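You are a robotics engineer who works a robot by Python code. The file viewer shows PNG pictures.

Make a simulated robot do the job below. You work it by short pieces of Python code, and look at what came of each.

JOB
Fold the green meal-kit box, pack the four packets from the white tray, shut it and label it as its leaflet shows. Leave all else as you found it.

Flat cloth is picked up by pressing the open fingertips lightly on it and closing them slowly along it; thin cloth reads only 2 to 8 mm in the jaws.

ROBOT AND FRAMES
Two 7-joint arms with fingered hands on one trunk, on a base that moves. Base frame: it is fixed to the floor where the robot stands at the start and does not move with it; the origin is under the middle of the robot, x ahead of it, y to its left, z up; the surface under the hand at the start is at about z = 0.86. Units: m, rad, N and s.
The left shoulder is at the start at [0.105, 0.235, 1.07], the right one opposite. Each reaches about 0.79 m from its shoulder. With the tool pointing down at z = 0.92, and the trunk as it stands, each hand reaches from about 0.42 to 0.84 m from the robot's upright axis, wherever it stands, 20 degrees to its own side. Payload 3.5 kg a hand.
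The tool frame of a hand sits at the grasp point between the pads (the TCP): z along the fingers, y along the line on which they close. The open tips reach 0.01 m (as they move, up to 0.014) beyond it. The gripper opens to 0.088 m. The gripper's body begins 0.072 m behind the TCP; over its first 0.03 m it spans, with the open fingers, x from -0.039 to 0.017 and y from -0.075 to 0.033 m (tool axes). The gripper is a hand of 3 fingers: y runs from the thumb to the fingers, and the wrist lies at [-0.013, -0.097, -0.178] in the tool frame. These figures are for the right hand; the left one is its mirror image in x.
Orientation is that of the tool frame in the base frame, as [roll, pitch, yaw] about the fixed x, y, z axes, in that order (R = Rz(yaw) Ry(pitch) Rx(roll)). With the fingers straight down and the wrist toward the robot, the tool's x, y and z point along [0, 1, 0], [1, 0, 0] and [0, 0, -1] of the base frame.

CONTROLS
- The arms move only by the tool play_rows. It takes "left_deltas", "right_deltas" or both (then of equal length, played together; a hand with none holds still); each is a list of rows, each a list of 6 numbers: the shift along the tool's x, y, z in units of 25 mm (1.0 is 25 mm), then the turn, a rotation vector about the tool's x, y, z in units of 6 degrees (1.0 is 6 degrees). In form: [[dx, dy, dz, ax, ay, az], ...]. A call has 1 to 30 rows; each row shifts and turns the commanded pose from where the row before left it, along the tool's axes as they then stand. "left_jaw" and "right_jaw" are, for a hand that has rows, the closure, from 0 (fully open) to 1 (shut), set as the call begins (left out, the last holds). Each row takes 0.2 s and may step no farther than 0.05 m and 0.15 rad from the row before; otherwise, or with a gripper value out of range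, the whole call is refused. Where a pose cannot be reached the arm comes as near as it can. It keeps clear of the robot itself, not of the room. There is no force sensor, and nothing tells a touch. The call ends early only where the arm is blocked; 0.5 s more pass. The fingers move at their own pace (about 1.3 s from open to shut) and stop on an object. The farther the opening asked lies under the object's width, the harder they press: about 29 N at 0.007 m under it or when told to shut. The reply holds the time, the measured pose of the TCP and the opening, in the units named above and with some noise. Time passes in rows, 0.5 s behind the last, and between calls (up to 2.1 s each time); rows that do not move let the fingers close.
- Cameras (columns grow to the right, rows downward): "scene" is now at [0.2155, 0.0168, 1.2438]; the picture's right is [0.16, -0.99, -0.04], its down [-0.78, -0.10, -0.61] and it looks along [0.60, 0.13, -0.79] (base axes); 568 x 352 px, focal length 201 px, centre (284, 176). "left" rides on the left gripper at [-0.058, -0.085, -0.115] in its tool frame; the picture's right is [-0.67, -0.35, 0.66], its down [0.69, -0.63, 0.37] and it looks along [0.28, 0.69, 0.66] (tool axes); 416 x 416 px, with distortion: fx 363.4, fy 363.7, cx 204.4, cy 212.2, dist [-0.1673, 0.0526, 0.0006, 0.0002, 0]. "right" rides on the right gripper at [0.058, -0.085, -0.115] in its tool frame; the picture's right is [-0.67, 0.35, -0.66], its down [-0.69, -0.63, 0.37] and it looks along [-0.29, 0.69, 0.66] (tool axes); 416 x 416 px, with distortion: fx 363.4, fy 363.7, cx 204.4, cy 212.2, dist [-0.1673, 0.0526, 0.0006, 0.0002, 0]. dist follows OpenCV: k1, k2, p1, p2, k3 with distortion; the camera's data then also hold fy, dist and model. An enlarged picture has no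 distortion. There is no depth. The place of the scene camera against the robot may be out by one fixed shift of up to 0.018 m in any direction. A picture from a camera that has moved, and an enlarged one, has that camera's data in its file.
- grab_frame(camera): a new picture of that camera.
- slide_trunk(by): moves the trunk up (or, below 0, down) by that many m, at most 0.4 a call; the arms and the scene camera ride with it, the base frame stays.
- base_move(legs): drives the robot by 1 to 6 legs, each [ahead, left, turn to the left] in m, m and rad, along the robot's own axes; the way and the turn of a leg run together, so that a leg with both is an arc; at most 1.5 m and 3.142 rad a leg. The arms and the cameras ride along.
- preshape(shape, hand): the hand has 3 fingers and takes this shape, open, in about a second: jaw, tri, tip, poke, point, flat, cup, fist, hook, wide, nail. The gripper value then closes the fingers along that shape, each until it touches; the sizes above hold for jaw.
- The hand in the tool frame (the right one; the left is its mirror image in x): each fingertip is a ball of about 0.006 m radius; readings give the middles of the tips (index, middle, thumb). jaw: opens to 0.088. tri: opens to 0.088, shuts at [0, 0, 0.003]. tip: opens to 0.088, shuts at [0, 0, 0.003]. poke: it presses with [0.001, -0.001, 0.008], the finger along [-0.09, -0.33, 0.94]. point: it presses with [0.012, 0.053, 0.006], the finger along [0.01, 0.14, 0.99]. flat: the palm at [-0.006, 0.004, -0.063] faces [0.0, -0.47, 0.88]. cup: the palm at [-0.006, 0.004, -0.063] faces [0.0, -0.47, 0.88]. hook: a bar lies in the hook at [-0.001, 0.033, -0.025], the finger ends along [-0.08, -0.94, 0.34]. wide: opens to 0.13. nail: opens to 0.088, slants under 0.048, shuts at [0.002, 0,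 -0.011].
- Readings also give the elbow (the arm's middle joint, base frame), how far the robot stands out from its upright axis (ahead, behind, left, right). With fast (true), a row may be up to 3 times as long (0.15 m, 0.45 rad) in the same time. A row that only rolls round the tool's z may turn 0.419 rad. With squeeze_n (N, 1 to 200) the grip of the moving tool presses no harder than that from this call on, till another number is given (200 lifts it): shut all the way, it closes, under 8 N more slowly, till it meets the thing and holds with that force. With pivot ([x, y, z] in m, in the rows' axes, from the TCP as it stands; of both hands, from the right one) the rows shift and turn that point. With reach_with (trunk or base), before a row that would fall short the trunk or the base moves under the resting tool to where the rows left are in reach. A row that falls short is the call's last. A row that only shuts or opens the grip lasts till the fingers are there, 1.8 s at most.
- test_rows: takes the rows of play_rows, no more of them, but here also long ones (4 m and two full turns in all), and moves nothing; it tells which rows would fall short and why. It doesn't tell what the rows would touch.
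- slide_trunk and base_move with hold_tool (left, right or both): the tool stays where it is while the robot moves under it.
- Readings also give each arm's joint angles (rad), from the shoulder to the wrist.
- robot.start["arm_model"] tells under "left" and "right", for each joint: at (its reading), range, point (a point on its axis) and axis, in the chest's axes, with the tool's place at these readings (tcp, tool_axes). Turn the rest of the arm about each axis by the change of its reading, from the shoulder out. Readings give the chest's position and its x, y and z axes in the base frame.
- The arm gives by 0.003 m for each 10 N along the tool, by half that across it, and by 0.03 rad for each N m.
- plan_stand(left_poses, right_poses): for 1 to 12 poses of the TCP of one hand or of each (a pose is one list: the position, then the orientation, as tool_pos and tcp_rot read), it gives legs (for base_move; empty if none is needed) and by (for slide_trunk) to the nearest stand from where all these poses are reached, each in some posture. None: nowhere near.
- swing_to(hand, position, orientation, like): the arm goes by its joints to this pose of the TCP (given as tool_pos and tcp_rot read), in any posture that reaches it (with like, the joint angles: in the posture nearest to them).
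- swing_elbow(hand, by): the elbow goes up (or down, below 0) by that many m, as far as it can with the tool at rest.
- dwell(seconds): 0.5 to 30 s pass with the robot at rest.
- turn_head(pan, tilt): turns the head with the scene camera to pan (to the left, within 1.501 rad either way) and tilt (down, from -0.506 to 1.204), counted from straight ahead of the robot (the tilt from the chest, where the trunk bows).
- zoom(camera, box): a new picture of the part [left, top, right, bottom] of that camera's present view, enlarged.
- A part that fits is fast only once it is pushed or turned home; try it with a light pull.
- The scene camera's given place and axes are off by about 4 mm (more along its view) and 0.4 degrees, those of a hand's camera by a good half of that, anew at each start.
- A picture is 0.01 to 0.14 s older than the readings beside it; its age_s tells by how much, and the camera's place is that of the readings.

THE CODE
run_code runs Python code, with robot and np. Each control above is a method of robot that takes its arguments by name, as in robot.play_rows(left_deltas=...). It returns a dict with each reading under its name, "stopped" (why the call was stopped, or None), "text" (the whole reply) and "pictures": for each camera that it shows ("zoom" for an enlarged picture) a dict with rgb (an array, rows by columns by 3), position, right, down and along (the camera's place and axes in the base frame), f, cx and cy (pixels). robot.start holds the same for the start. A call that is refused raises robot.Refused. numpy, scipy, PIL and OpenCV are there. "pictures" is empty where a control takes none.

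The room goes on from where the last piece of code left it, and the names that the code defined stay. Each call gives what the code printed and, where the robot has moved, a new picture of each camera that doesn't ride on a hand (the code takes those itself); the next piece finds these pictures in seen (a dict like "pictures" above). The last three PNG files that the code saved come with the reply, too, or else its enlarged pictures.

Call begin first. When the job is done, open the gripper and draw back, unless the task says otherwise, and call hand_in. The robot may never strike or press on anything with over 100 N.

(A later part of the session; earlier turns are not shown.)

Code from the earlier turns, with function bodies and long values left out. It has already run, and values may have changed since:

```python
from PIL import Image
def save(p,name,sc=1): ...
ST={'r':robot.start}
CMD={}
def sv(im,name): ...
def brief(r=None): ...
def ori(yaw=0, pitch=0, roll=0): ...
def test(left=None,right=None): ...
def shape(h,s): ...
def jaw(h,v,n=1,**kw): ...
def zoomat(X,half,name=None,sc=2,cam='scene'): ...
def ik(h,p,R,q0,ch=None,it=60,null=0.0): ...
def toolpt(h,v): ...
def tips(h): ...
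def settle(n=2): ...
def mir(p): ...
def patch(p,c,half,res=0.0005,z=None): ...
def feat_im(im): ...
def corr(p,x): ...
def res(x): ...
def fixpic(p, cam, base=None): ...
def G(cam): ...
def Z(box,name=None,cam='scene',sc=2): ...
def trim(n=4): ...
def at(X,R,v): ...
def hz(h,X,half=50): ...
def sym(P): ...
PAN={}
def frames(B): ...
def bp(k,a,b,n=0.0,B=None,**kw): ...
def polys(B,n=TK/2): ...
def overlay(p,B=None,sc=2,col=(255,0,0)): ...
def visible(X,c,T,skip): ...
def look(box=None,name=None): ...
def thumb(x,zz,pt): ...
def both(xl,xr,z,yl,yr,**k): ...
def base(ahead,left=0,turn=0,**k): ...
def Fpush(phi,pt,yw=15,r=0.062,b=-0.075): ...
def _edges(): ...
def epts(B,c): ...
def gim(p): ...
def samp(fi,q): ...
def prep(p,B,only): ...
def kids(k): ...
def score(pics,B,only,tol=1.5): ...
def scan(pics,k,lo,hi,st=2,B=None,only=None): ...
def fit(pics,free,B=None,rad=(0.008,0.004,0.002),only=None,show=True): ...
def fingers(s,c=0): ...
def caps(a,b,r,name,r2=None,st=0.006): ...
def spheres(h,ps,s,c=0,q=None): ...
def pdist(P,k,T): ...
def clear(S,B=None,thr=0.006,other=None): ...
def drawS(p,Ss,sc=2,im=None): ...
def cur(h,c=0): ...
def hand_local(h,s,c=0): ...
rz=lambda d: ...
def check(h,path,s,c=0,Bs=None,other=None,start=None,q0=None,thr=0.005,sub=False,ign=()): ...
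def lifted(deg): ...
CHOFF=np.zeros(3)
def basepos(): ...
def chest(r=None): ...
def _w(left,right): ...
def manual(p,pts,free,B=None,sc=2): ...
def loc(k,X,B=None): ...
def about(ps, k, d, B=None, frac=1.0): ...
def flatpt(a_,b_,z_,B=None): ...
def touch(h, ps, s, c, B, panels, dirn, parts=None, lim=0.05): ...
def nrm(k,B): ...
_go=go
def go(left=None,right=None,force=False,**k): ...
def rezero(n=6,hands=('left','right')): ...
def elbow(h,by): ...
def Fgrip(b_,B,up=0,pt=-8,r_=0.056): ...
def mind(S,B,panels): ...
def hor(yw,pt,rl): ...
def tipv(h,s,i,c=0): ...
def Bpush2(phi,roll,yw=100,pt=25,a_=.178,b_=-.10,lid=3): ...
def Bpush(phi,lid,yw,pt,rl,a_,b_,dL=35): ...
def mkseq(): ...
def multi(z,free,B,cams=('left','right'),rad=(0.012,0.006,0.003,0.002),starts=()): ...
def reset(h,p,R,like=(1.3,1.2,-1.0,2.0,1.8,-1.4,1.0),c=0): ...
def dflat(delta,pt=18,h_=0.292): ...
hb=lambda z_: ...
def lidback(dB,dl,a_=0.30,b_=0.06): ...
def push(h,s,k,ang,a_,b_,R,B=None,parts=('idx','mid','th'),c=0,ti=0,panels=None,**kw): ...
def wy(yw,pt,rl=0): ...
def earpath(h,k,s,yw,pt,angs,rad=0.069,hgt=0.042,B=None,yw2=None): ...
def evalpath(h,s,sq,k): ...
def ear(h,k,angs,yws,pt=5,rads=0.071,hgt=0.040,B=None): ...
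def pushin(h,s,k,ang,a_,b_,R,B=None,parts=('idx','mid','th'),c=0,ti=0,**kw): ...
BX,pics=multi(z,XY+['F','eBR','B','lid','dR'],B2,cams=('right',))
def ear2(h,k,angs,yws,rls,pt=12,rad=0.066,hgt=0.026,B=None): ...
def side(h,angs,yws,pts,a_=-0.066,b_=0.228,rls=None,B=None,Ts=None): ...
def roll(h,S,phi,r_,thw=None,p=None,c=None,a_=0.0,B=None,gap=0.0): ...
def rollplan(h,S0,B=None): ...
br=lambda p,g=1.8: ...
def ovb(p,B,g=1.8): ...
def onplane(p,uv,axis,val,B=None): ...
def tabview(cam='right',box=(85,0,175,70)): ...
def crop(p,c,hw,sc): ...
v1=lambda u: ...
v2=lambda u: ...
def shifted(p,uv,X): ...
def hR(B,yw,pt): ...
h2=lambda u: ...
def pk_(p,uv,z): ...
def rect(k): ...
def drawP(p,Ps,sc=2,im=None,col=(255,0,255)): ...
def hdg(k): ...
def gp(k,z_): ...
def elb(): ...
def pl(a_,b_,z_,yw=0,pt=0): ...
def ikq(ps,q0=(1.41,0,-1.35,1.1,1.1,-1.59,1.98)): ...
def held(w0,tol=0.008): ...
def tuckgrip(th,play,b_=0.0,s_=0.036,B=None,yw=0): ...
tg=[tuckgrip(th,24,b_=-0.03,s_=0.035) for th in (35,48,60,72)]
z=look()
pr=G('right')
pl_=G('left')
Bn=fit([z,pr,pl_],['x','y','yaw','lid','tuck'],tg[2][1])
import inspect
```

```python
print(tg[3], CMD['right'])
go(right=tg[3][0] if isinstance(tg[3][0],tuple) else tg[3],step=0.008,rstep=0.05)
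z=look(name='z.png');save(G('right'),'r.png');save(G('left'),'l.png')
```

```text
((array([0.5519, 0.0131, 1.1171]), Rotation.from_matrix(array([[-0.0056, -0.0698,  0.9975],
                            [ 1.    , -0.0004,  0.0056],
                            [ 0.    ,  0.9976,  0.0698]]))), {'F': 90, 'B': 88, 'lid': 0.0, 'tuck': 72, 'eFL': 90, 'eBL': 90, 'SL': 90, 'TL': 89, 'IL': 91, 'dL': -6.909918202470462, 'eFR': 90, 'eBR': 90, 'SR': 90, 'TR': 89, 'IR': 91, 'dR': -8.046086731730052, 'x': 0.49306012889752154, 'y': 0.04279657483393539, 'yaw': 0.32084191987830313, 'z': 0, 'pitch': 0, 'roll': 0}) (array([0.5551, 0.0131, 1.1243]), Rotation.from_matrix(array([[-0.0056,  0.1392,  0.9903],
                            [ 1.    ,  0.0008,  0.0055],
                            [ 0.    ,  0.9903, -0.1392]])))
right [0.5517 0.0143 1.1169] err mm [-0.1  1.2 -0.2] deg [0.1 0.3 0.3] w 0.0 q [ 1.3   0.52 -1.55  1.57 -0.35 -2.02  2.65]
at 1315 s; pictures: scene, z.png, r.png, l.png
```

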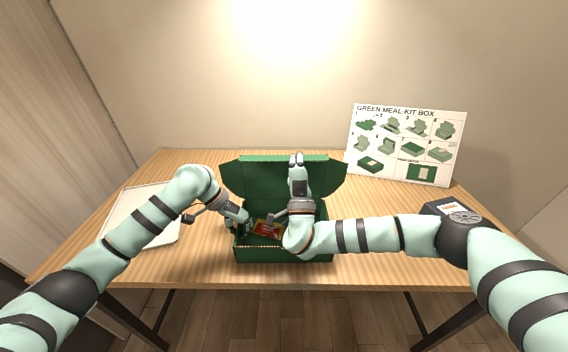

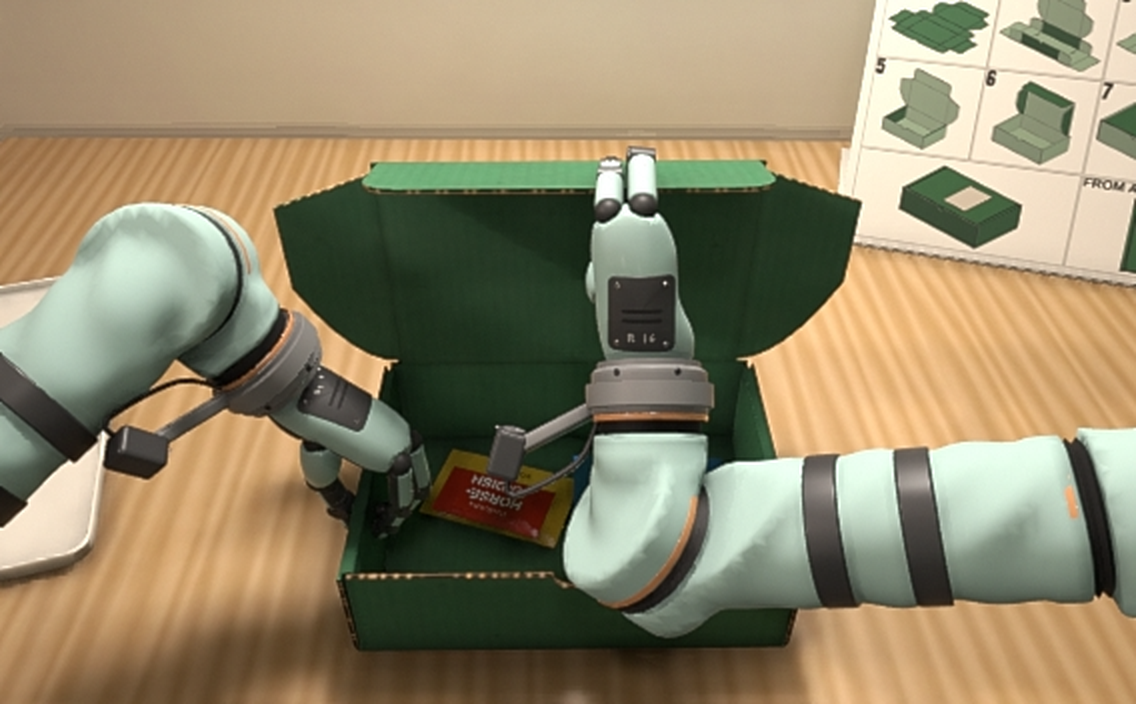

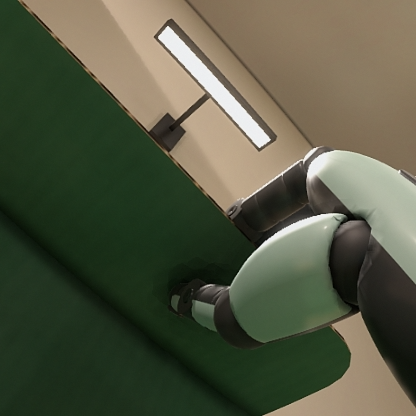

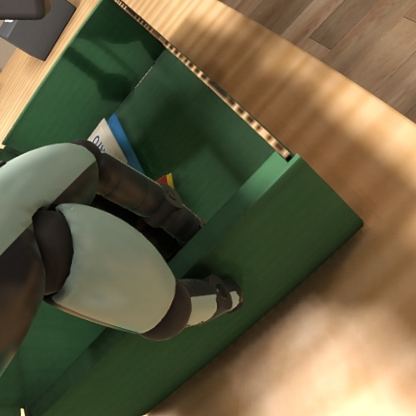

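```python
Bn,pics=multi(z,['x','y','yaw','lid','tuck'],dict(Bn,tuck=72))
Image.fromarray(overlay(z,Bn)).save('z.png')
for th in (76,80,84):
    ps,Bq=tuckgrip(th,24,b_=-0.03,s_=0.035)
    print(th,ps[0]); check('right',[ps],'jaw',1,Bq,other=cur('left',1),thr=0.03,ign=('tuck','lid'))
    print(test(None,ps))
```

```text
multi {'x': 0.495, 'y': 0.0419, 'yaw': 1.0, 'lid': 0.9, 'tuck': 72.2} score 10.8
76 [0.5511 0.0131 1.1146]
r 0 ok m 0.29 q4 1.48 {'forearm:F': 7, 'wrist:F': 13}
every row is in reach
right fingertips at the last pose, as now bent (base frame): [[0.666, 0.044, 1.118], [0.662, 0.031, 1.117], [0.664, 0.04, 1.108]]
80 [0.5506 0.0131 1.112 ]
r 0 ok m 0.24 q4 1.40 {'forearm:F': -8, 'wrist:F': -2, 'forearm:eFR': 30, 'forearm:SR': 28, 'forearm:TR': 26, 'forearm:IR': 26}
every row is in reach
right fingertips at the last pose, as now bent (base frame): [[0.665, 0.045, 1.116], [0.661, 0.031, 1.115], [0.664, 0.04, 1.106]]
84 [0.5502 0.0131 1.1094]
r 0 ok m 0.18 q4 1.32 {'forearm:F': -22, 'wrist:F': -16, 'forearm:eFR': 18, 'forearm:SR': 18, 'forearm:TR': 15, 'forearm:IR': 15}
every row is in reach
right fingertips at the last pose, as now bent (base frame): [[0.664, 0.045, 1.113], [0.661, 0.031, 1.113], [0.664, 0.04, 1.103]]
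at 1315 s; pictures: scene, z.png
```

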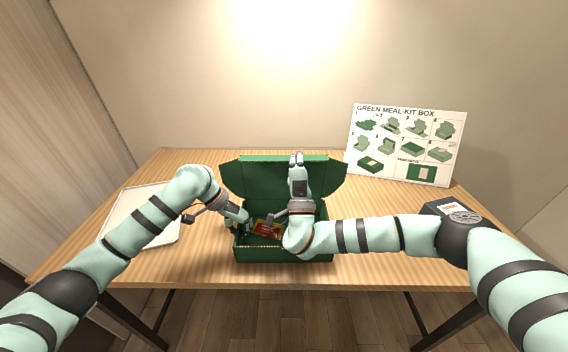

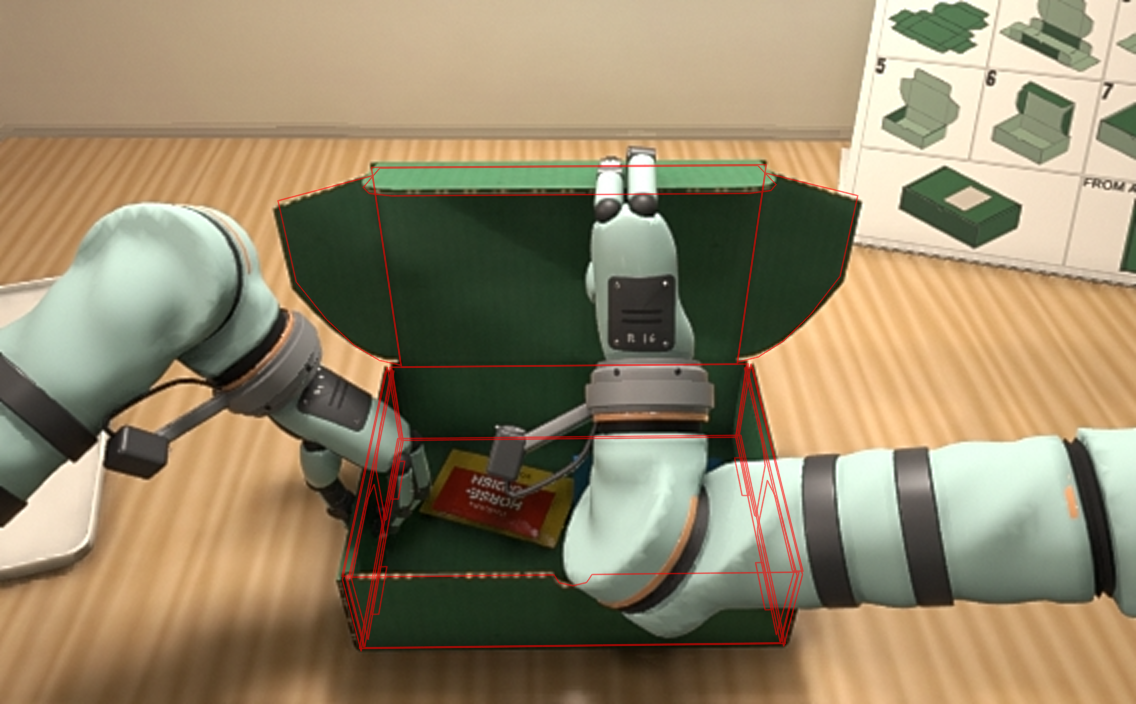

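```python
BX.update(x=0.495,y=0.0422,yaw=1.0)
tcp=CMD['right'][0]+CMD['right'][1].apply([0,0,0.003])
print('pinch in tuck frame',loc('tuck',tcp,Bn))
Bo=dict(BX,x=0.4931,y=0.0428,yaw=0.32)
tg2=[]
for th,ld,pt in ((80,-1,91),(88,-2,89),(94,-3,88),(99,-4,88)):
    Bq=dict(Bo,lid=ld);play=pt-(88+ld+th-90)
    ps,Bq=tuckgrip(th,play,b_=-0.03,s_=0.036,B=Bq);tg2.append((ps,Bq));print(th,play,ps[0])
check('right',[t[0] for t in tg2],'jaw',1,[t[1] for t in tg2],other=cur('left',1),thr=0.03,ign=('tuck','lid'))
print(test(None,[t[0] for t in tg2]))
```

```text
pinch in tuck frame [ 0.3646 -0.0298 -0.0007]
80 14 [0.5526 0.0131 1.1133]
88 5 [0.5548 0.0131 1.1089]
94 -1 [0.5576 0.0132 1.1055]
99 -5 [0.5605 0.0132 1.1028]
r 0 ok m 0.38 q4 1.57 {'forearm:F': 29}
r 1 ok m 0.39 q4 1.58 {}
r 2 ok m 0.39 q4 1.58 {}
r 3 ok m 0.38 q4 1.56 {'forearm:F': 27}
every row is in reach
right fingertips at the last pose, as now bent (base frame): [[0.676, 0.041, 1.106], [0.672, 0.028, 1.105], [0.672, 0.037, 1.096]]
at 1315 s; pictures: scene
```

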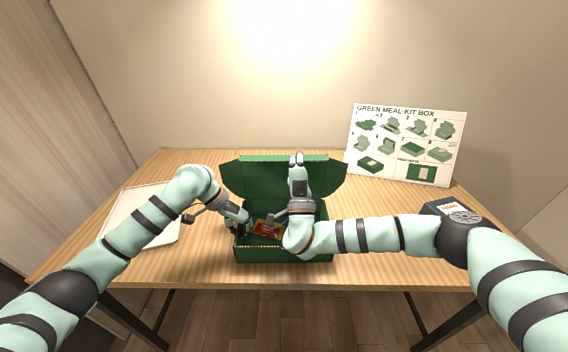

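```python
go(right=[t[0] for t in tg2[:2]],step=0.004,rstep=0.04)
z=look(name='z.png')
Bn,pics=multi(z,['x','y','yaw','lid','tuck'],dict(Bn,tuck=86,lid=-1),starts=({'tuck':-8},))
Image.fromarray(overlay(z,Bn)).save('z.png');save(pics[2],'r.png')
```

```text
right [0.5535 0.0129 1.111 ] err mm [-1.3 -0.2  2.1] deg [ 0.  -0.5 -0. ] w 0.0 q [ 1.3   0.54 -1.53  1.6  -0.3  -1.99  2.6 ]
multi {'x': 0.495, 'y': 0.0431, 'yaw': 1.1, 'lid': -0.3, 'tuck': 83.8} score 10.6
at 1316 s; pictures: scene, z.png, r.png
```

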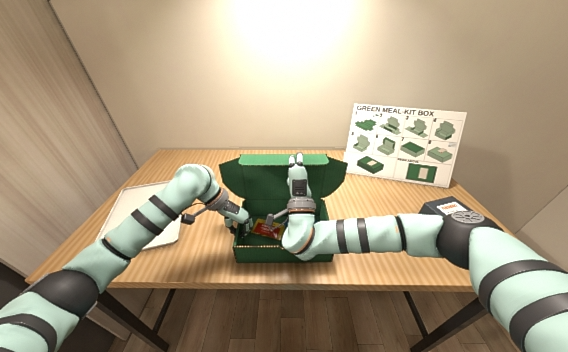

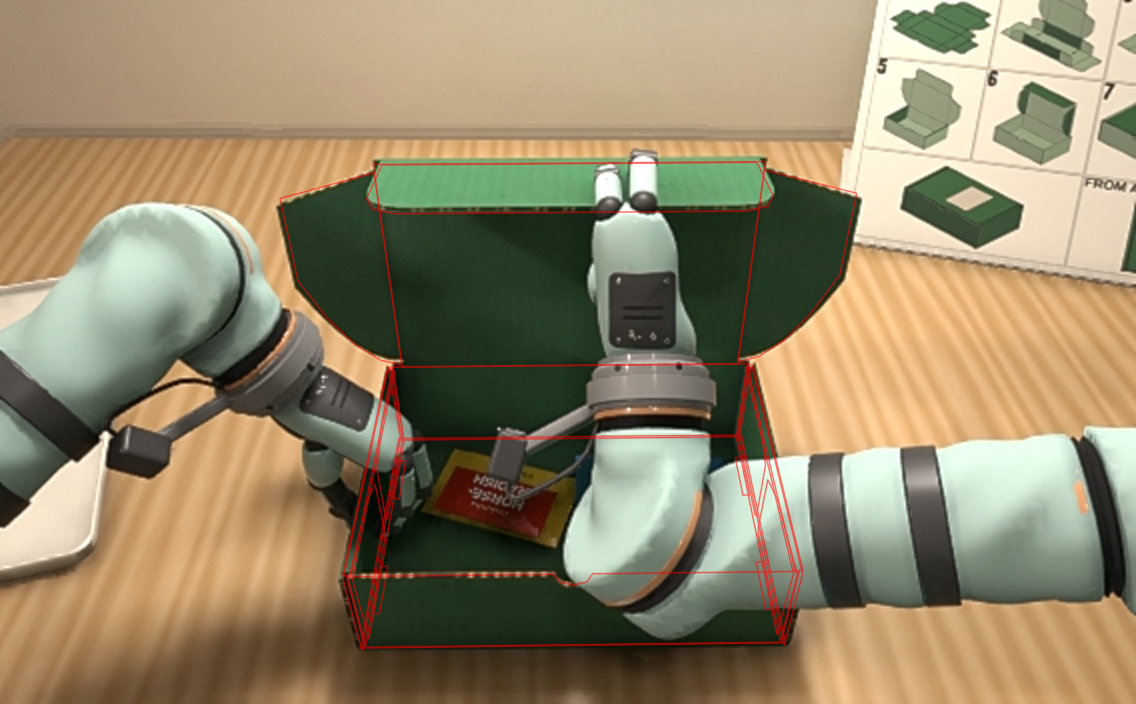

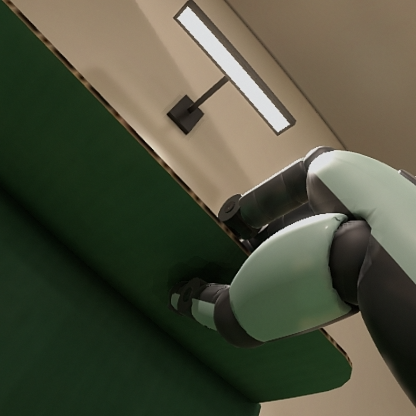

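```python
go(right=[t[0] for t in tg2[2:]],step=0.003,rstep=0.04)
z=look(name='z.png')
Bn,pics=multi(z,['x','y','yaw','lid','tuck'],dict(Bn,tuck=95,lid=-2),starts=({'tuck':-5},))
Image.fromarray(overlay(z,Bn)).save('z.png');save(pics[2],'r.png')
```

```text
right [0.5606 0.013  1.1055] err mm [ 0.1 -0.2  2.7] deg [-0.2 -0.3  0. ] w 0.0 q [ 1.3   0.53 -1.54  1.58 -0.29 -1.96  2.6 ]
multi {'x': 0.495, 'y': 0.0441, 'yaw': 1.0, 'lid': -2.7, 'tuck': 95.8} score 10.7
at 1317 s; pictures: scene, z.png, r.png
```

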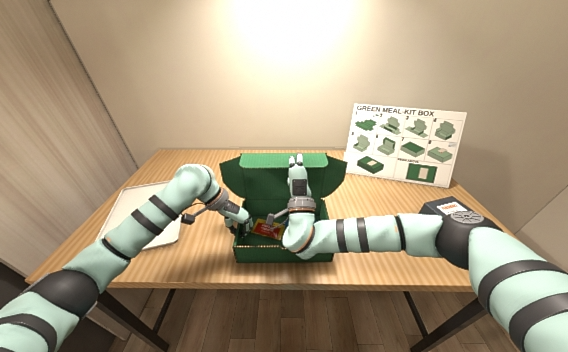

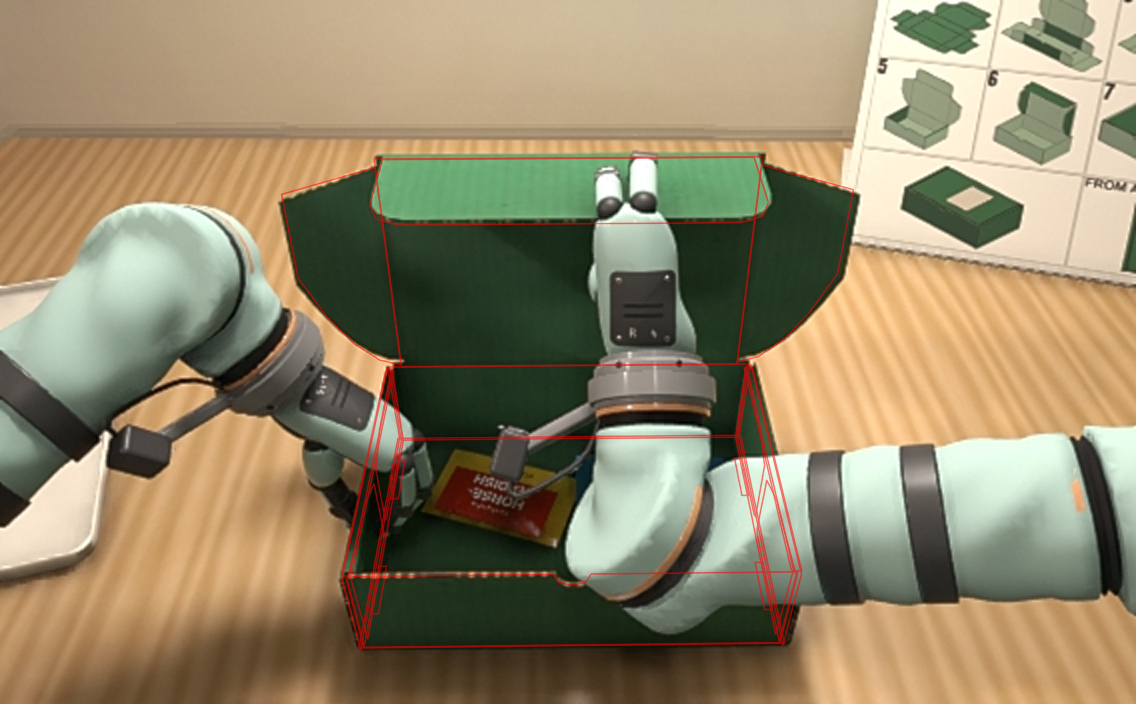

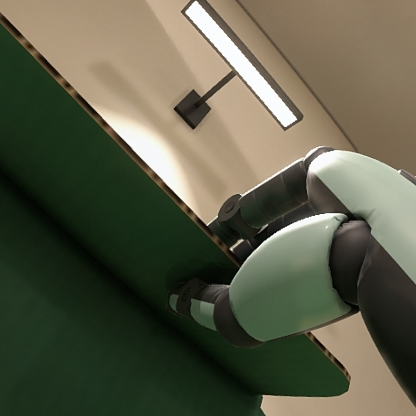

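```python
def TG(th,ld,pt,s_=0.036):
    Bq=dict(Bo,lid=ld);return tuckgrip(th,pt-(88+ld+th-90),b_=-0.03,s_=s_,B=Bq)
go(right=TG(104,-5,88)[0],step=0.003)
z=look();Bn,pics=multi(z,['x','y','yaw','lid','tuck'],dict(Bn,tuck=100,lid=-4))
go(right=[TG(90,-2,84)[0],TG(78,-1,78)[0],TG(69,0,72)[0]],step=0.005,rstep=0.05)
jaw('right',0.6)
z=look();Bn,pics=multi(z,['x','y','yaw','lid','tuck'],dict(Bn,tuck=68,lid=0))
Image.fromarray(overlay(z,Bn)).save('z.png');save(pics[2],'r.png')
```

```text
right [0.5629 0.0136 1.1028] err mm [-0.7  0.4  2.9] deg [-0.1 -0.4  0.1] w 0.0 q [ 1.3   0.52 -1.54  1.56 -0.3  -1.96  2.61]
multi {'x': 0.4951, 'y': 0.0439, 'yaw': 1.0, 'lid': -3.7, 'tuck': 100.8} score 10.5
right [0.5517 0.0127 1.1209] err mm [-0.1 -0.4  0.6] deg [-0.2  0.1 -0.1] w 0.0 q [ 1.36  0.62 -1.44  1.82  0.03 -1.9   2.4 ]
right jaw 0.6 [[0.0055, 0.0226, 0.0025], [-0.01, 0.0243, 0.0028], [0.0002, -0.024, 0.0029]] 0.0349
multi {'x': 0.4949, 'y': 0.043, 'yaw': 1.0, 'lid': -1.6, 'tuck': 65.5} score 11.7
at 1322 s; pictures: scene, z.png, r.png
```

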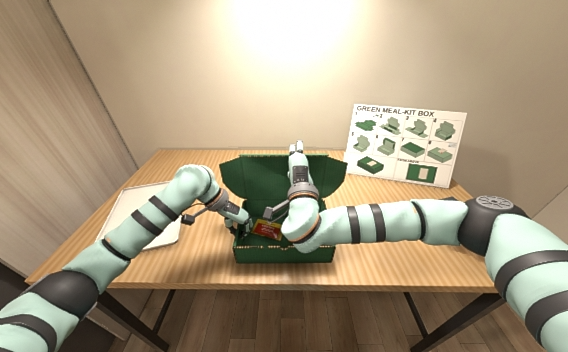

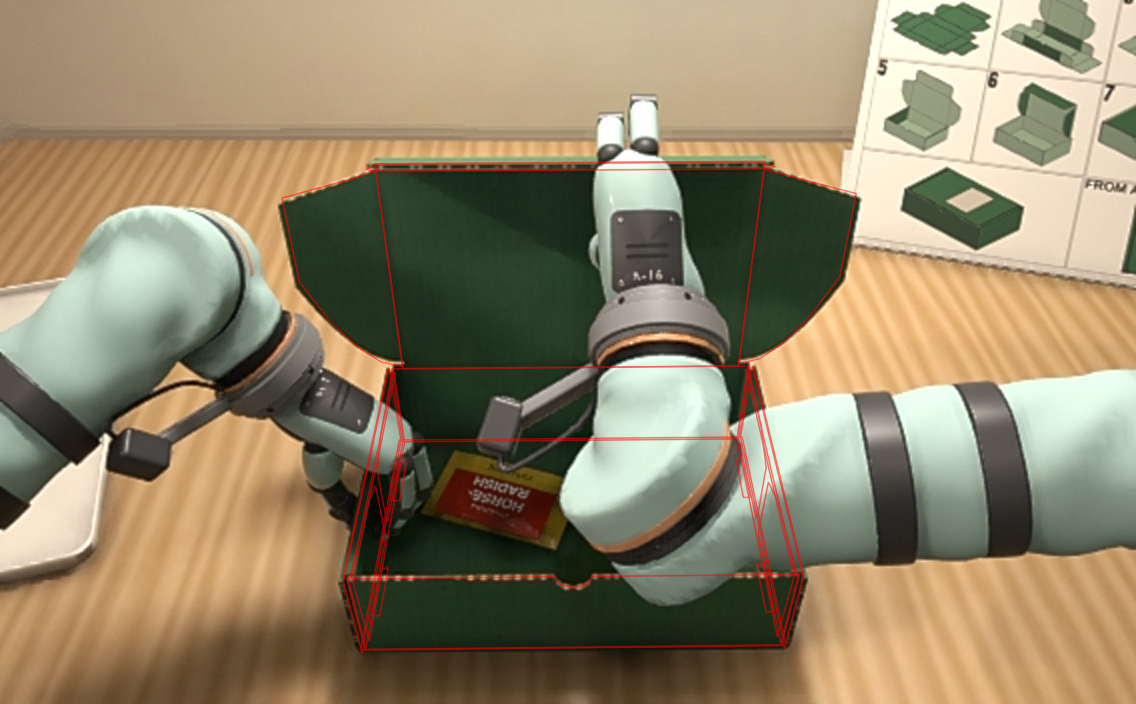

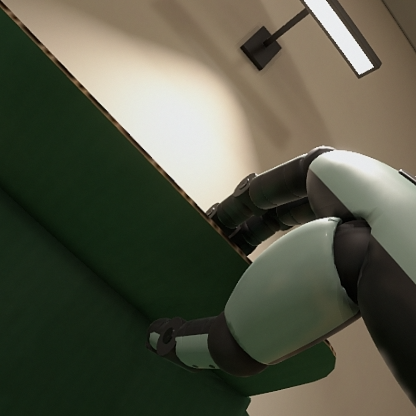

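```python
BX.update({k:Bn[k] for k in('x','y','yaw','lid','tuck')})
p,R=CMD['right'];d=frames(BX)['tuck'][0][:,0];print(d)
P=[(p+d*0.06,R),(p+d*0.09+[0,-0.03,0],R)]
check('right',P,'jaw',0.6,BX,other=cur('left',1),sub=True)
go(right=P,step=0.012)
print(PAN['dR'],PAN['dL'],PAN['lid'],PAN['tuck'],PAN['F'],PAN['B'],sep='\n')
brief()
```

```text
[-0.8815 -0.0151  0.472 ]
r 0 ok m 0.48 q4 2.03 {}
r 1 ok m 0.31 q4 2.20 {}
right [ 0.4736 -0.0196  1.161 ] err mm [ 1.1 -1.4 -1.8] deg [-0.2  0.  -0.1] w 0.0352 q [ 1.28  0.76 -1.32  2.22  0.13 -2.12  2.29]
('lid', (0, -0.1225), (-1, 0), [(0.164, -0.1225), (0.167, -0.138), (0.18, -0.155), (0.203, -0.172), (0.235, -0.188), (0.301, -0.188), (0.324, -0.1225)])
('lid', (0, 0.1225), (1, 0), [(0.164, 0.1225), (0.167, 0.138), (0.18, 0.155), (0.203, 0.172), (0.235, 0.188), (0.301, 0.188), (0.324, 0.1225)])
('B', (0.162, 0), (0, -1), [(0.162, 0.1225), (0.33, 0.1225), (0.33, -0.1225), (0.162, -0.1225)])
('lid', (0.33, 0), (0, -1), [(0.33, 0.1175), (0.38, 0.1175), (0.394, 0.1115), (0.4, 0.098), (0.4, -0.098), (0.394, -0.1115), (0.38, -0.1175), (0.33, -0.1175)])
('base', (-0.086, 0), (0, 1), [(-0.086, 0.131), (-0.162, 0.131), (-0.162, 0.011), (-0.154, 0.008), (-0.151, 0.0001), (-0.151, -0.0001), (-0.154, -0.008), (-0.162, -0.011), (-0.162, -0.131), (-0.086, -0.131)])
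('base', (0.086, 0), (0, -1), [(0.086, 0.131), (0.162, 0.131), (0.162, -0.131), (0.086, -0.131)])
t 1324.4 stopped None
  left [0.4628 0.1713 0.9146] y [-0.01 -1.   -0.09] z [-0.    0.09 -1.  ] w 0.0045 jaw q [ 0.89  0.6  -0.55  1.45  1.93 -1.8  -0.34]
  right [ 0.4736 -0.0196  1.161 ] y [0.31 0.   0.95] z [ 0.95  0.   -0.31] w 0.0352 jaw q [ 1.28  0.76 -1.32  2.22  0.13 -2.12  2.29]
at 1324 s; pictures: scene
```

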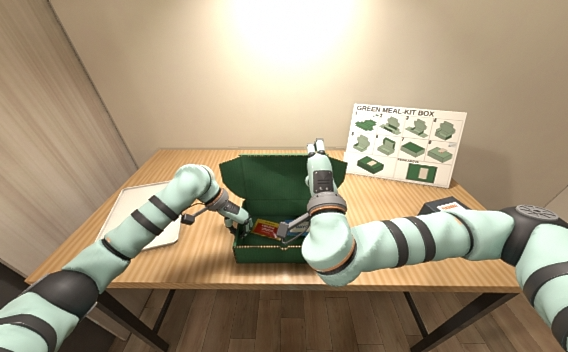

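```python
def dust(h,angs,yws,pt=40,rad=0.05,a_=0.245,B=None,lids=None):
    k='dL' if h=='left' else 'dR';sg=1 if h=='left' else -1;B=B or BX
    return [push(h,'point',k,e,a_,sg*(.1225+rad),wy(-sg*y_,pt),B=dict(B,lid=B['lid']+(lids[i] if lids else 0))) for i,(e,y_) in enumerate(zip(angs,yws))]
angs=[-20,0,20,40,60,80,100,115,130,138];yws=[90,88,85,80,72,65,58,52,48,45]
D=dust('right',angs,yws)
for (ps,B) in D: print(B['dR'],ps[0],np.round(loc('dR',ps[0]+ps[1].apply(tipv('right','point',0)),B),4))
pre=(D[0][0][0]+[0,-0.05,0.05],D[0][0][1])
mid=(np.array([0.48,-0.20,1.15]),wy(40,55))
q=check('right',[mid,pre],'point',0,BX,other=cur('left',1),sub=True,thr=0.015)
check('right',[d[0] for d in D],'point',0,[d[1] for d in D],other=cur('left',1),q0=q,start=pre,thr=0.008)
print(test(None,[mid,pre]+[d[0] for d in D[::3]]))
```

```text
-20 [ 0.6345 -0.1601  0.9829] [ 0.245  -0.1725 -0.014 ]
0 [ 0.6115 -0.1687  0.9843] [ 0.245  -0.1725 -0.0085]
20 [ 0.5908 -0.1691  0.9854] [ 0.245  -0.1725 -0.0075]
40 [ 0.5708 -0.1636  0.9865] [ 0.245  -0.1725 -0.0075]
60 [ 0.5515 -0.1525  0.9873] [ 0.245  -0.1725 -0.0075]
80 [ 0.5376 -0.1364  0.9878] [ 0.245  -0.1725 -0.007 ]
100 [ 0.5298 -0.1186  0.988 ] [ 0.245  -0.1725 -0.0075]
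115 [ 0.5273 -0.1041  0.9879] [ 0.245  -0.1725 -0.0075]
130 [ 0.5301 -0.0905  0.9875] [ 0.245  -0.1725 -0.007 ]
138 [ 0.5317 -0.0841  0.9873] [ 0.245  -0.1725 -0.0075]
r 0 IKERR 0.108 m 0.00 q4 2.06 {}
r 1 IKERR 0.556 m 0.00 q4 0.24 {}
r 0 IKERR 0.522 m 0.00 q4 0.21 {'idx1:dR': 3, 'idx2:dR': 0, 'idx3:dR': 3}
r 1 IKERR 0.493 m 0.00 q4 0.38 {'idx1:dR': 6, 'idx2:dR': 0, 'idx3:dR': 1}
r 2 IKERR 0.443 m 0.00 q4 0.65 {'idx2:dR': 2, 'idx3:dR': 0}
r 3 IKERR 0.386 m 0.00 q4 0.96 {'idx2:dR': 4, 'idx3:dR': 0}
r 4 IKERR 0.325 m 0.00 q4 1.22 {'idx2:dR': 5, 'idx3:dR': 0}
r 5 IKERR 0.273 m 0.00 q4 1.40 {'idx2:dR': 6, 'idx3:dR': -1}
r 6 IKERR 0.211 m 0.00 q4 1.56 {'idx2:dR': 8, 'idx3:dR': 0}
r 7 IKERR 0.139 m 0.00 q4 1.66 {'idx3:dR': 0}
r 8 IKERR 0.053 m 0.00 q4 1.71 {'idx2:dR': 8, 'idx3:dR': 0}
r 9 ok m 0.17 q4 1.74 {'idx3:dR': 0}
right hand would fall short: row 7, 8, 9, 10, 11 (row 7: the arm is stretched; short by 0.005 m and 0.017 rad; another posture of the arm reaches the last pose; with reach_with the robot looks for a place from which the rows are in reach)
right fingertips at the last pose, as now bent (base frame): [[0.63, -0.032, 0.999], [0.638, -0.045, 1.0], [0.601, -0.054, 0.969]]
at 1324 s; pictures: scene
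```

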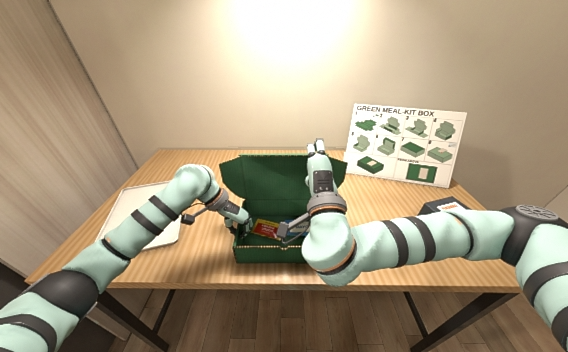

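```python
print(ST['r'].keys())
print(CHOFF)
angs=[-20,0,20,40,60,80,100,115,130,138];yws=[78,78,76,72,68,62,56,52,48,45]
D=dust('right',angs,yws,pt=35)
pre=(D[0][0][0]+[0,-0.05,0.05],D[0][0][1])
for off in (0,0.07):
    CHOFF[:]=[off,0,0]
    q0=ik('right',pre[0],pre[1],np.array((1.2,0.9,-0.9,1.5,1.5,-1.6,1.0)),chest(),it=200);print(q0)
    check('right',[d[0] for d in D],'point',0,[d[1] for d in D],other=cur('left',1),q0=q0[0],start=pre,thr=0.008)
CHOFF[:]=0
```

```text
dict_keys(['stopped', 'text', 't', 'left_tool_pos', 'left_tcp_rot', 'left_width', 'left_shape', 'left_fingertips', 'left_joint angles', 'left_elbow', 'right_tool_pos', 'right_tcp_rot', 'right_width', 'right_shape', 'right_fingertips', 'right_joint angles', 'right_elbow', "right joints allow a turn about the tool's z of", 'trunk travel left (down, up)', 'robot x, y, heading', 'stands out', 'chest position', 'chest axes', 'head pan, tilt', 'pictures'])
[0. 0. 0.]
(array([ 1.2506,  0.7188, -0.6716,  0.4349,  2.8512, -1.8248, -0.984 ]), np.float64(0.05157810875538031), array([[-0.0055, -0.134 ,  1.1955],
       [ 0.0149, -0.1973,  1.2068],
       [ 0.092 , -0.2394,  1.186 ],
       [ 0.287 , -0.3164,  1.1496],
       [ 0.3746, -0.3516,  1.1329],
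       [ 0.5678, -0.373 ,  1.1269],
       [ 0.5763, -0.3223,  1.1072]]))
r 0 IKERR 0.045 m 0.02 q4 0.43 {'idx1:dR': 0, 'idx2:dR': 0, 'idx3:dR': 6, 'th3:dR': 5}
r 1 IKERR 0.023 m 0.00 q4 0.03 {'idx1:dR': 3, 'idx2:dR': 0, 'idx3:dR': 2}
r 2 IKERR 0.996 m 0.00 q4 0.03 {'idx1:dR': 6, 'idx2:dR': 0, 'idx3:dR': 0, 'upper:table': 5, 'upper:printer': -24, 'upper:label': -27}
r 3 IKERR 0.992 m 0.00 q4 0.03 {'idx2:dR': 2, 'idx3:dR': 0, 'upper:table': 7, 'upper:printer': -20, 'upper:label': -23}
r 4 IKERR 0.999 m 0.00 q4 0.03 {'idx2:dR': 4, 'idx3:dR': 0, 'upper:table': -35, 'upper:printer': -52, 'upper:label': -48}
r 5 IKERR 1.015 m 0.00 q4 0.03 {'idx2:dR': 5, 'idx3:dR': -1, 'upper:table': -58, 'elbow:printer': -38, 'upper:printer': -62, 'elbow:label': -45, 'upper:label': -62}
r 6 IKERR 1.036 m 0.00 q4 0.03 {'idx2:dR': 7, 'idx3:dR': 0, 'elbow:table': -20, 'upper:table': -58, 'elbow:printer': -57, 'forearm:printer': -8, 'upper:printer': -62, 'elbow:label': -36, 'forearm:label': -4, 'upper:label': -37}
r 7 IKERR 1.070 m 0.00 q4 0.03 {'idx2:dR': 7, 'idx3:dR': 0, 'elbow:table': -55, 'forearm:table': -9, 'upper:table': -58, 'elbow:printer': -14, 'forearm:printer': 7, 'upper:printer': -17}
r 8 IKERR 1.111 m 0.00 q4 0.03 {'idx2:dR': 7, 'idx3:dR': 0, 'elbow:table': -55, 'forearm:table': -50, 'upper:table': -58}
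r 9 IKERR 1.160 m 0.00 q4 0.03 {'idx2:dR': 7, 'idx3:dR': 0, 'elbow:table': -55, 'forearm:table': -51, 'upper:table': -58}
(array([ 1.0368,  0.8055, -0.407 ,  0.7816,  2.7031, -1.7545, -0.8783]), np.float64(8.326786692983587e-06), array([[ 0.0645, -0.134 ,  1.1955],
       [ 0.0828, -0.1984,  1.2033],
       [ 0.1488, -0.2516,  1.1719],
       [ 0.3221, -0.36  ,  1.1131],
       [ 0.414 , -0.3864,  1.1056],
       [ 0.6072, -0.3935,  1.1264],
       [ 0.6172, -0.3421,  1.1094]]))
r 0 ok m 0.27 q4 0.84 {'idx1:dR': 0, 'idx2:dR': 0, 'idx3:dR': 6, 'th3:dR': 5}
r 1 ok m 0.27 q4 1.02 {'idx1:dR': 3, 'idx2:dR': 0, 'idx3:dR': 2}
r 2 ok m 0.32 q4 1.22 {'idx1:dR': 6, 'idx2:dR': 0, 'idx3:dR': 0}
r 3 ok m 0.41 q4 1.42 {'idx2:dR': 2, 'idx3:dR': 0}
r 4 ok m 0.52 q4 1.59 {'idx2:dR': 4, 'idx3:dR': 0}
r 5 ok m 0.72 q4 1.76 {'idx2:dR': 5, 'idx3:dR': -1}
r 6 ok m 0.62 q4 1.89 {'idx2:dR': 7, 'idx3:dR': 0}
r 7 ok m 0.55 q4 1.96 {'idx2:dR': 7, 'idx3:dR': 0}
r 8 ok m 0.51 q4 2.01 {'idx2:dR': 7, 'idx3:dR': 0}
r 9 ok m 0.48 q4 2.03 {'idx2:dR': 7, 'idx3:dR': 0}
at 1324 s; pictures: none, as the robot has not moved
```

```python
p,R=CMD['right']
P=[(np.array([0.46,-0.12,1.17]),hor(10,60,0)),(np.array([0.46,-0.22,1.14]),hor(30,40,0))]
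q=check('right',P,'jaw',0.6,BX,other=cur('left',1),sub=True,thr=0.02);print(q)
go(right=P,step=0.025,rstep=0.1)
shape('right','point')
brief()
```

```text
r 0 ok m 0.05 q4 2.46 {}
r 1 ok m 0.30 q4 2.21 {}
[ 1.4532  1.8028 -1.4905  2.2132 -0.1043 -0.2132  1.9733]
right [ 0.46   -0.2209  1.1375] err mm [ 0.  -0.9 -2.5] deg [ 0.2 -0.3 -0.2] w 0.0352 q [ 1.37  1.81 -1.4   2.22 -0.12 -0.22  1.99]
right point [[0.0127, 0.0565, -0.0022], [-0.0081, -0.0064, -0.0428], [0.0149, 0.0279, -0.0231]] 0.0
t 1329.0 stopped None
  left [0.4635 0.1703 0.9151] y [-0.01 -1.   -0.09] z [-0.    0.09 -1.  ] w 0.0048 jaw q [ 0.89  0.6  -0.55  1.44  1.92 -1.8  -0.34]
  right [ 0.46   -0.2208  1.1376] y [0.66 0.38 0.65] z [ 0.56  0.32 -0.76] w 0.0 point q [ 1.37  1.81 -1.4   2.22 -0.12 -0.22  1.99]
at 1329 s; pictures: scene
```

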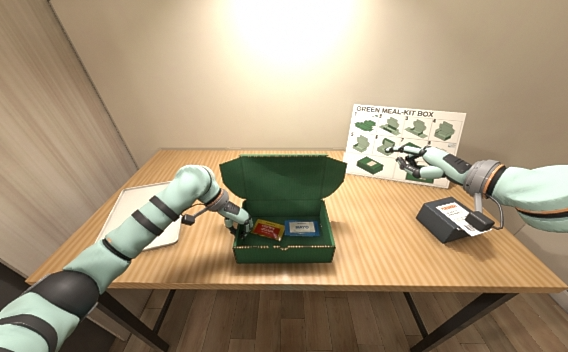

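```python
CHOFF[:]=[0.08,0,0];print(ik('left',*CMD['left'],ST['r']['left_joint angles'])[:2]);CHOFF[:]=0
hl0=CMD['left']
base(0.08,hold_tool='left')
print(CMD['left'][0],hl0[0])
reset('right',[0.55,-0.24,1.10],wy(65,35),like=(1.04,0.9,-0.5,1.4,2.4,-1.75,-0.3))
z=look();Bn=fit(z,['x','y','yaw','lid','dL','dR'],BX);Image.fromarray(overlay(z,Bn)).save('z.png')
```

```text
(array([ 0.716 ,  0.7132, -0.5522,  1.8197,  1.9005, -1.7693, -0.1644]), np.float64(0.00016755754041657811))
base at [0.0389 0.0403] 0.006 None
[0.4643 0.1694 0.9147] [0.462  0.1703 0.915 ]
right swing None err [-1.1 -0.2  1.6] [ 0.   0.1 -0.1] [0.571, 1.066, -0.047, 1.6, 2.477, -1.368, -0.52]
fit {'x': 0.4956, 'y': 0.0411, 'yaw': 0.7, 'lid': -2.7, 'dL': -2.9, 'dR': -5.2} n 197 med 0.32
at 1336 s; pictures: scene, z.png
```

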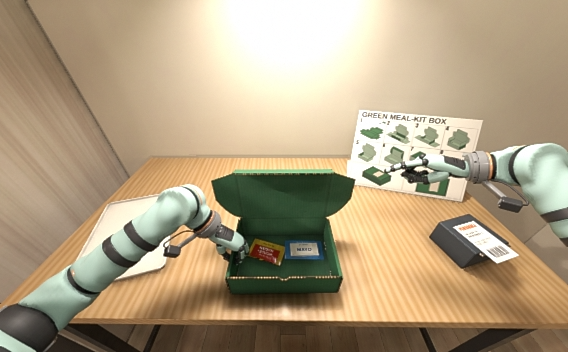

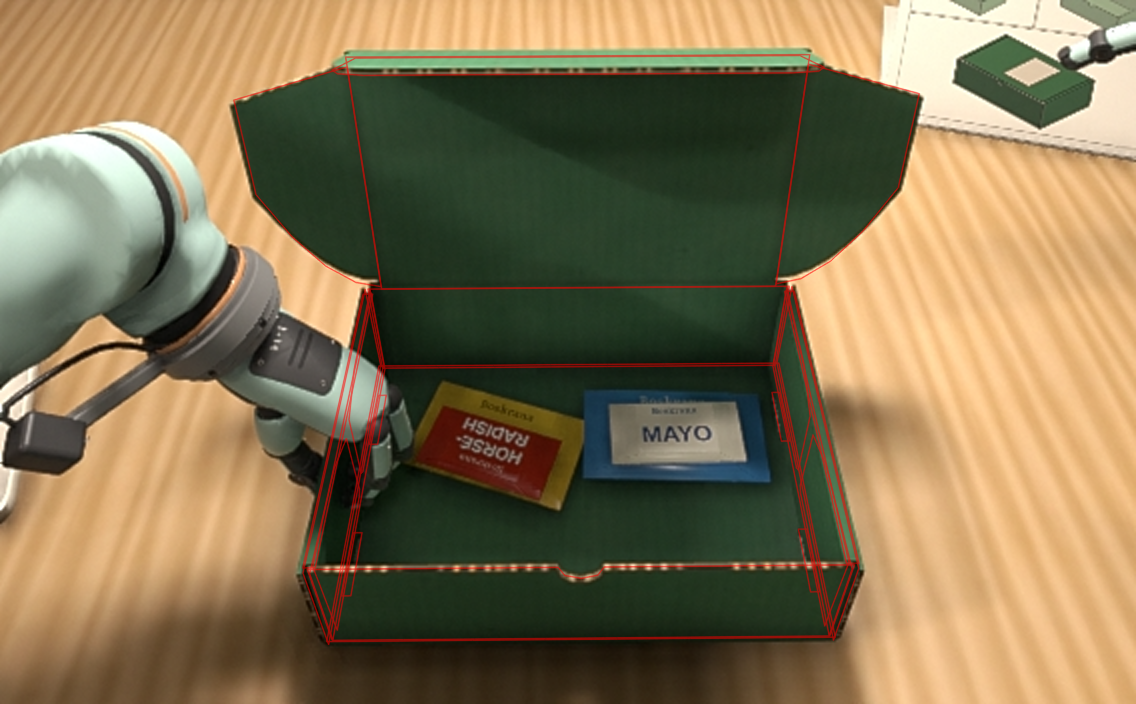

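```python
BX.update(Bn)
angs=[-20,0,20,40,60,80,100,115,130,138];yws=[80,80,78,74,68,62,56,52,48,45]
D=dust('right',angs,yws,pt=35)
pre=(D[0][0][0]+[0,-0.04,0.04],D[0][0][1])
q=check('right',[pre],'point',0,BX,other=cur('left',1),sub=True,thr=0.012)
check('right',[d[0] for d in D],'point',0,[d[1] for d in D],other=cur('left',1),q0=q,start=pre,thr=0.003)
print(test(None,[pre]+[d[0] for d in D[::3]]))
```

```text
r 0 ok m 0.25 q4 0.82 {}
r 0 ok m 0.34 q4 0.86 {'idx1:dR': 0, 'idx2:dR': 0}
r 1 ok m 0.34 q4 1.03 {'idx2:dR': 0, 'idx3:dR': 2}
r 2 ok m 0.38 q4 1.23 {'idx2:dR': 0, 'idx3:dR': 0}
r 3 ok m 0.47 q4 1.43 {'idx2:dR': 2, 'idx3:dR': 0}
r 4 ok m 0.63 q4 1.63 {'idx3:dR': 0}
r 5 ok m 0.72 q4 1.80 {'idx3:dR': 0}
r 6 ok m 0.58 q4 1.93 {'idx3:dR': 0}
r 7 ok m 0.52 q4 1.99 {'idx3:dR': 0}
r 8 ok m 0.48 q4 2.04 {'idx3:dR': 0}
r 9 ok m 0.45 q4 2.06 {'idx3:dR': 0}
every row is in reach
right fingertips at the last pose, as now bent (base frame): [[0.645, -0.019, 1.021], [0.589, -0.072, 1.027], [0.613, -0.033, 1.025]]
at 1336 s; pictures: scene
```

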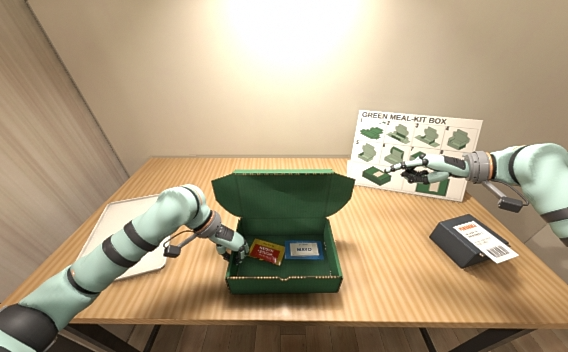

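```python
go(left=(CMD['left'][0]+[0,0,-0.003],CMD['left'][1]),step=0.002)
go(right=[pre,D[0][0]],step=0.02)
go(right=[d[0] for d in D[1:4]],step=0.007,rstep=0.05)
z=look();Bn=scan(z,'lid',-10,25,1,B=BX,only=['lid','dL','tuck']);Bn=scan(z,'dR',-10,70,2,B=Bn);Bn=fit(z,['x','y','yaw','lid','dR'],Bn);Image.fromarray(overlay(z,Bn)).save('z.png');save(G('right'),'r.png')
```

```text
left [0.464  0.1701 0.9137] err mm [-0.2  0.8  2. ] deg [-0.1 -0.1  0.2] w 0.0054 q [ 0.72  0.72 -0.56  1.83  1.9  -1.77 -0.15]
right [ 0.6307 -0.1645  0.9861] err mm [-1.   1.2  0.5] deg [-0.1  0.1 -0.1] w 0.0 q [ 0.91  0.64 -0.21  0.9   2.45 -1.73 -0.85]
right [ 0.5666 -0.1697  0.9921] err mm [-0.1 -0.8  1.6] deg [ 0.1  0.1 -0.1] w 0.0 q [ 0.6   0.74 -0.13  1.43  2.34 -1.49 -0.7 ]
scan lid 8.0 score 3.85 med 0.34
scan dR 18.0 score 1.53 med 0.11
fit {'x': 0.4928, 'y': 0.0408, 'yaw': -0.4, 'lid': 7.7, 'dR': 9.0} n 198 med 0.53
at 1342 s; pictures: scene, z.png, r.png
```

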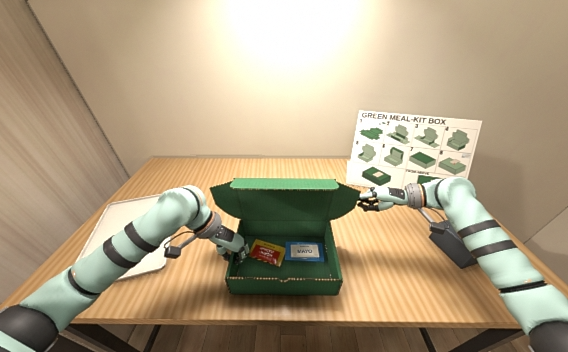

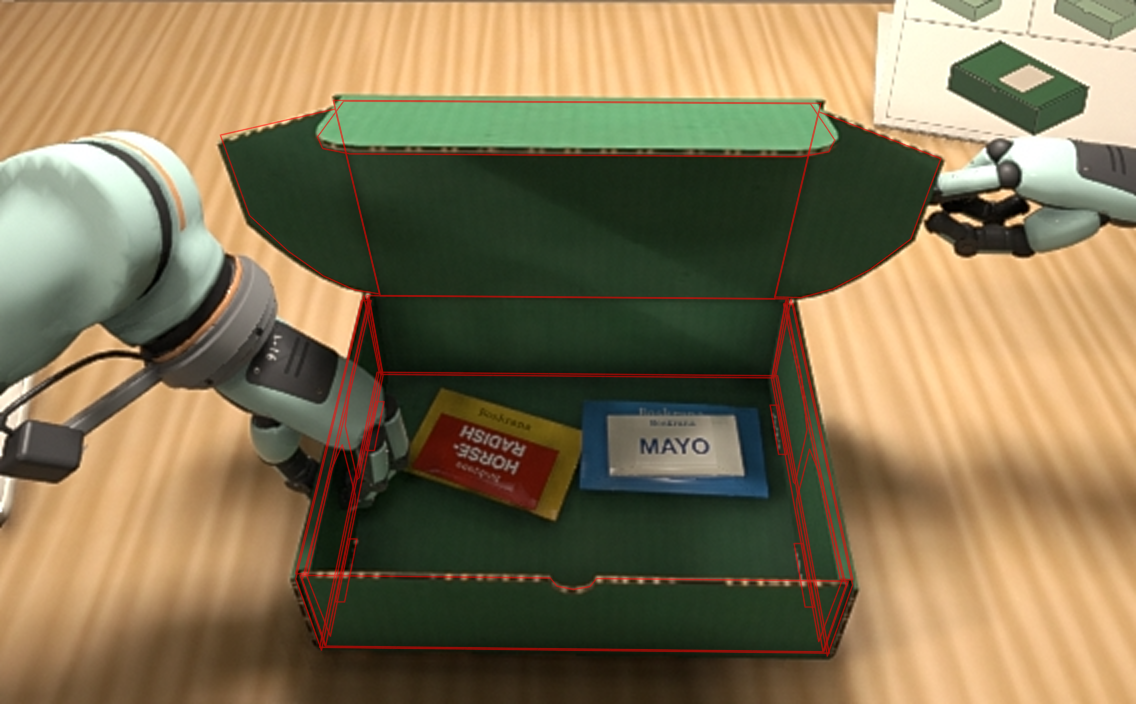

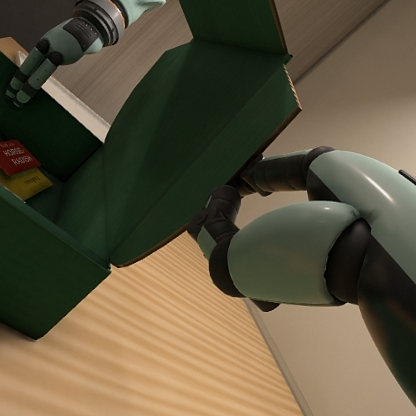

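```python
BX.update(Bn)
def edgepush(h,e,yw,lid,pt=35,back=0.018,a_=0.25,B=None):
    k='dL' if h=='left' else 'dR';sg=1 if h=='left' else -1;B=dict(B or BX,lid=lid);B[k]=e
    R=wy(-sg*yw,pt);F=fingers('point',0);u=F[2]-F[1];u/=np.linalg.norm(u);v=F[2]-u*back
    if h=='left': v=v*[-1,1,1]
    hd=np.radians(B['yaw']-sg*yw);n=np.array([np.sin(hd),-np.cos(hd),0])*sg   # pushing direction
    ps=at(bp(k,a_,sg*0.188,0,B=B)-n*0.008,R,v)
    return touch(h,ps,'point',0,B,[k],n,('idx','mid','th'),0.03),B
print(fingers('point',0))
E=[edgepush('right',e,y_,l_) for e,y_,l_ in((15,65,9),(24,50,10),(34,38,10),(46,28,9),(60,22,8),(75,22,7))]
for ps,B in E: print(B['dR'],ps[0],np.round(loc('dR',ps[0]+ps[1].apply(tipv('right','point',0)),B),4))
print(CMD['right'][0],np.round(loc('dR',CMD['right'][0]+CMD['right'][1].apply(tipv('right','point',0)),BX),4))
check('right',[d[0] for d in E],'point',0,[d[1] for d in E],other=cur('left',1),thr=0.004)
```

```text
[[ 0.01   0.047 -0.035]
 [ 0.011  0.054 -0.015]
 [ 0.012  0.054 -0.001]
 [-0.009  0.022 -0.025]
 [-0.008  0.    -0.028]
 [-0.008 -0.007 -0.043]
 [ 0.01  -0.011 -0.052]
 [ 0.015  0.015 -0.03 ]
 [ 0.016  0.028 -0.023]]
15 [ 0.5557 -0.1838  0.9762] [ 0.2341 -0.1796 -0.0071]
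24 [ 0.5346 -0.1798  0.9744] [ 0.2337 -0.181  -0.0078]
34 [ 0.517  -0.1719  0.973 ] [ 0.2337 -0.1816 -0.0082]
46 [ 0.5021 -0.1599  0.9726] [ 0.2339 -0.1814 -0.0085]
60 [ 0.4908 -0.1448  0.9725] [ 0.2341 -0.1802 -0.0078]
75 [ 0.4864 -0.1303  0.9731] [ 0.2342 -0.178  -0.0071]
[ 0.5667 -0.1689  0.9905] [ 0.2478 -0.1642 -0.0014]
r 0 ok m 0.70 q4 1.59 {'idx2:dR': 0, 'idx3:dR': 0}
r 1 ok m 0.62 q4 1.89 {'idx2:dR': 0, 'idx3:dR': 0}
r 2 ok m 0.41 q4 2.10 {'idx2:dR': 0, 'idx3:dR': 0}
r 3 ok m 0.26 q4 2.25 {'idx2:dR': 0, 'idx3:dR': 0}
r 4 ok m 0.18 q4 2.33 {'idx2:dR': 0, 'idx3:dR': 0}
r 5 ok m 0.16 q4 2.35 {'idx2:dR': 1, 'idx3:dR': 0}
at 1342 s; pictures: none, as the robot has not moved
```

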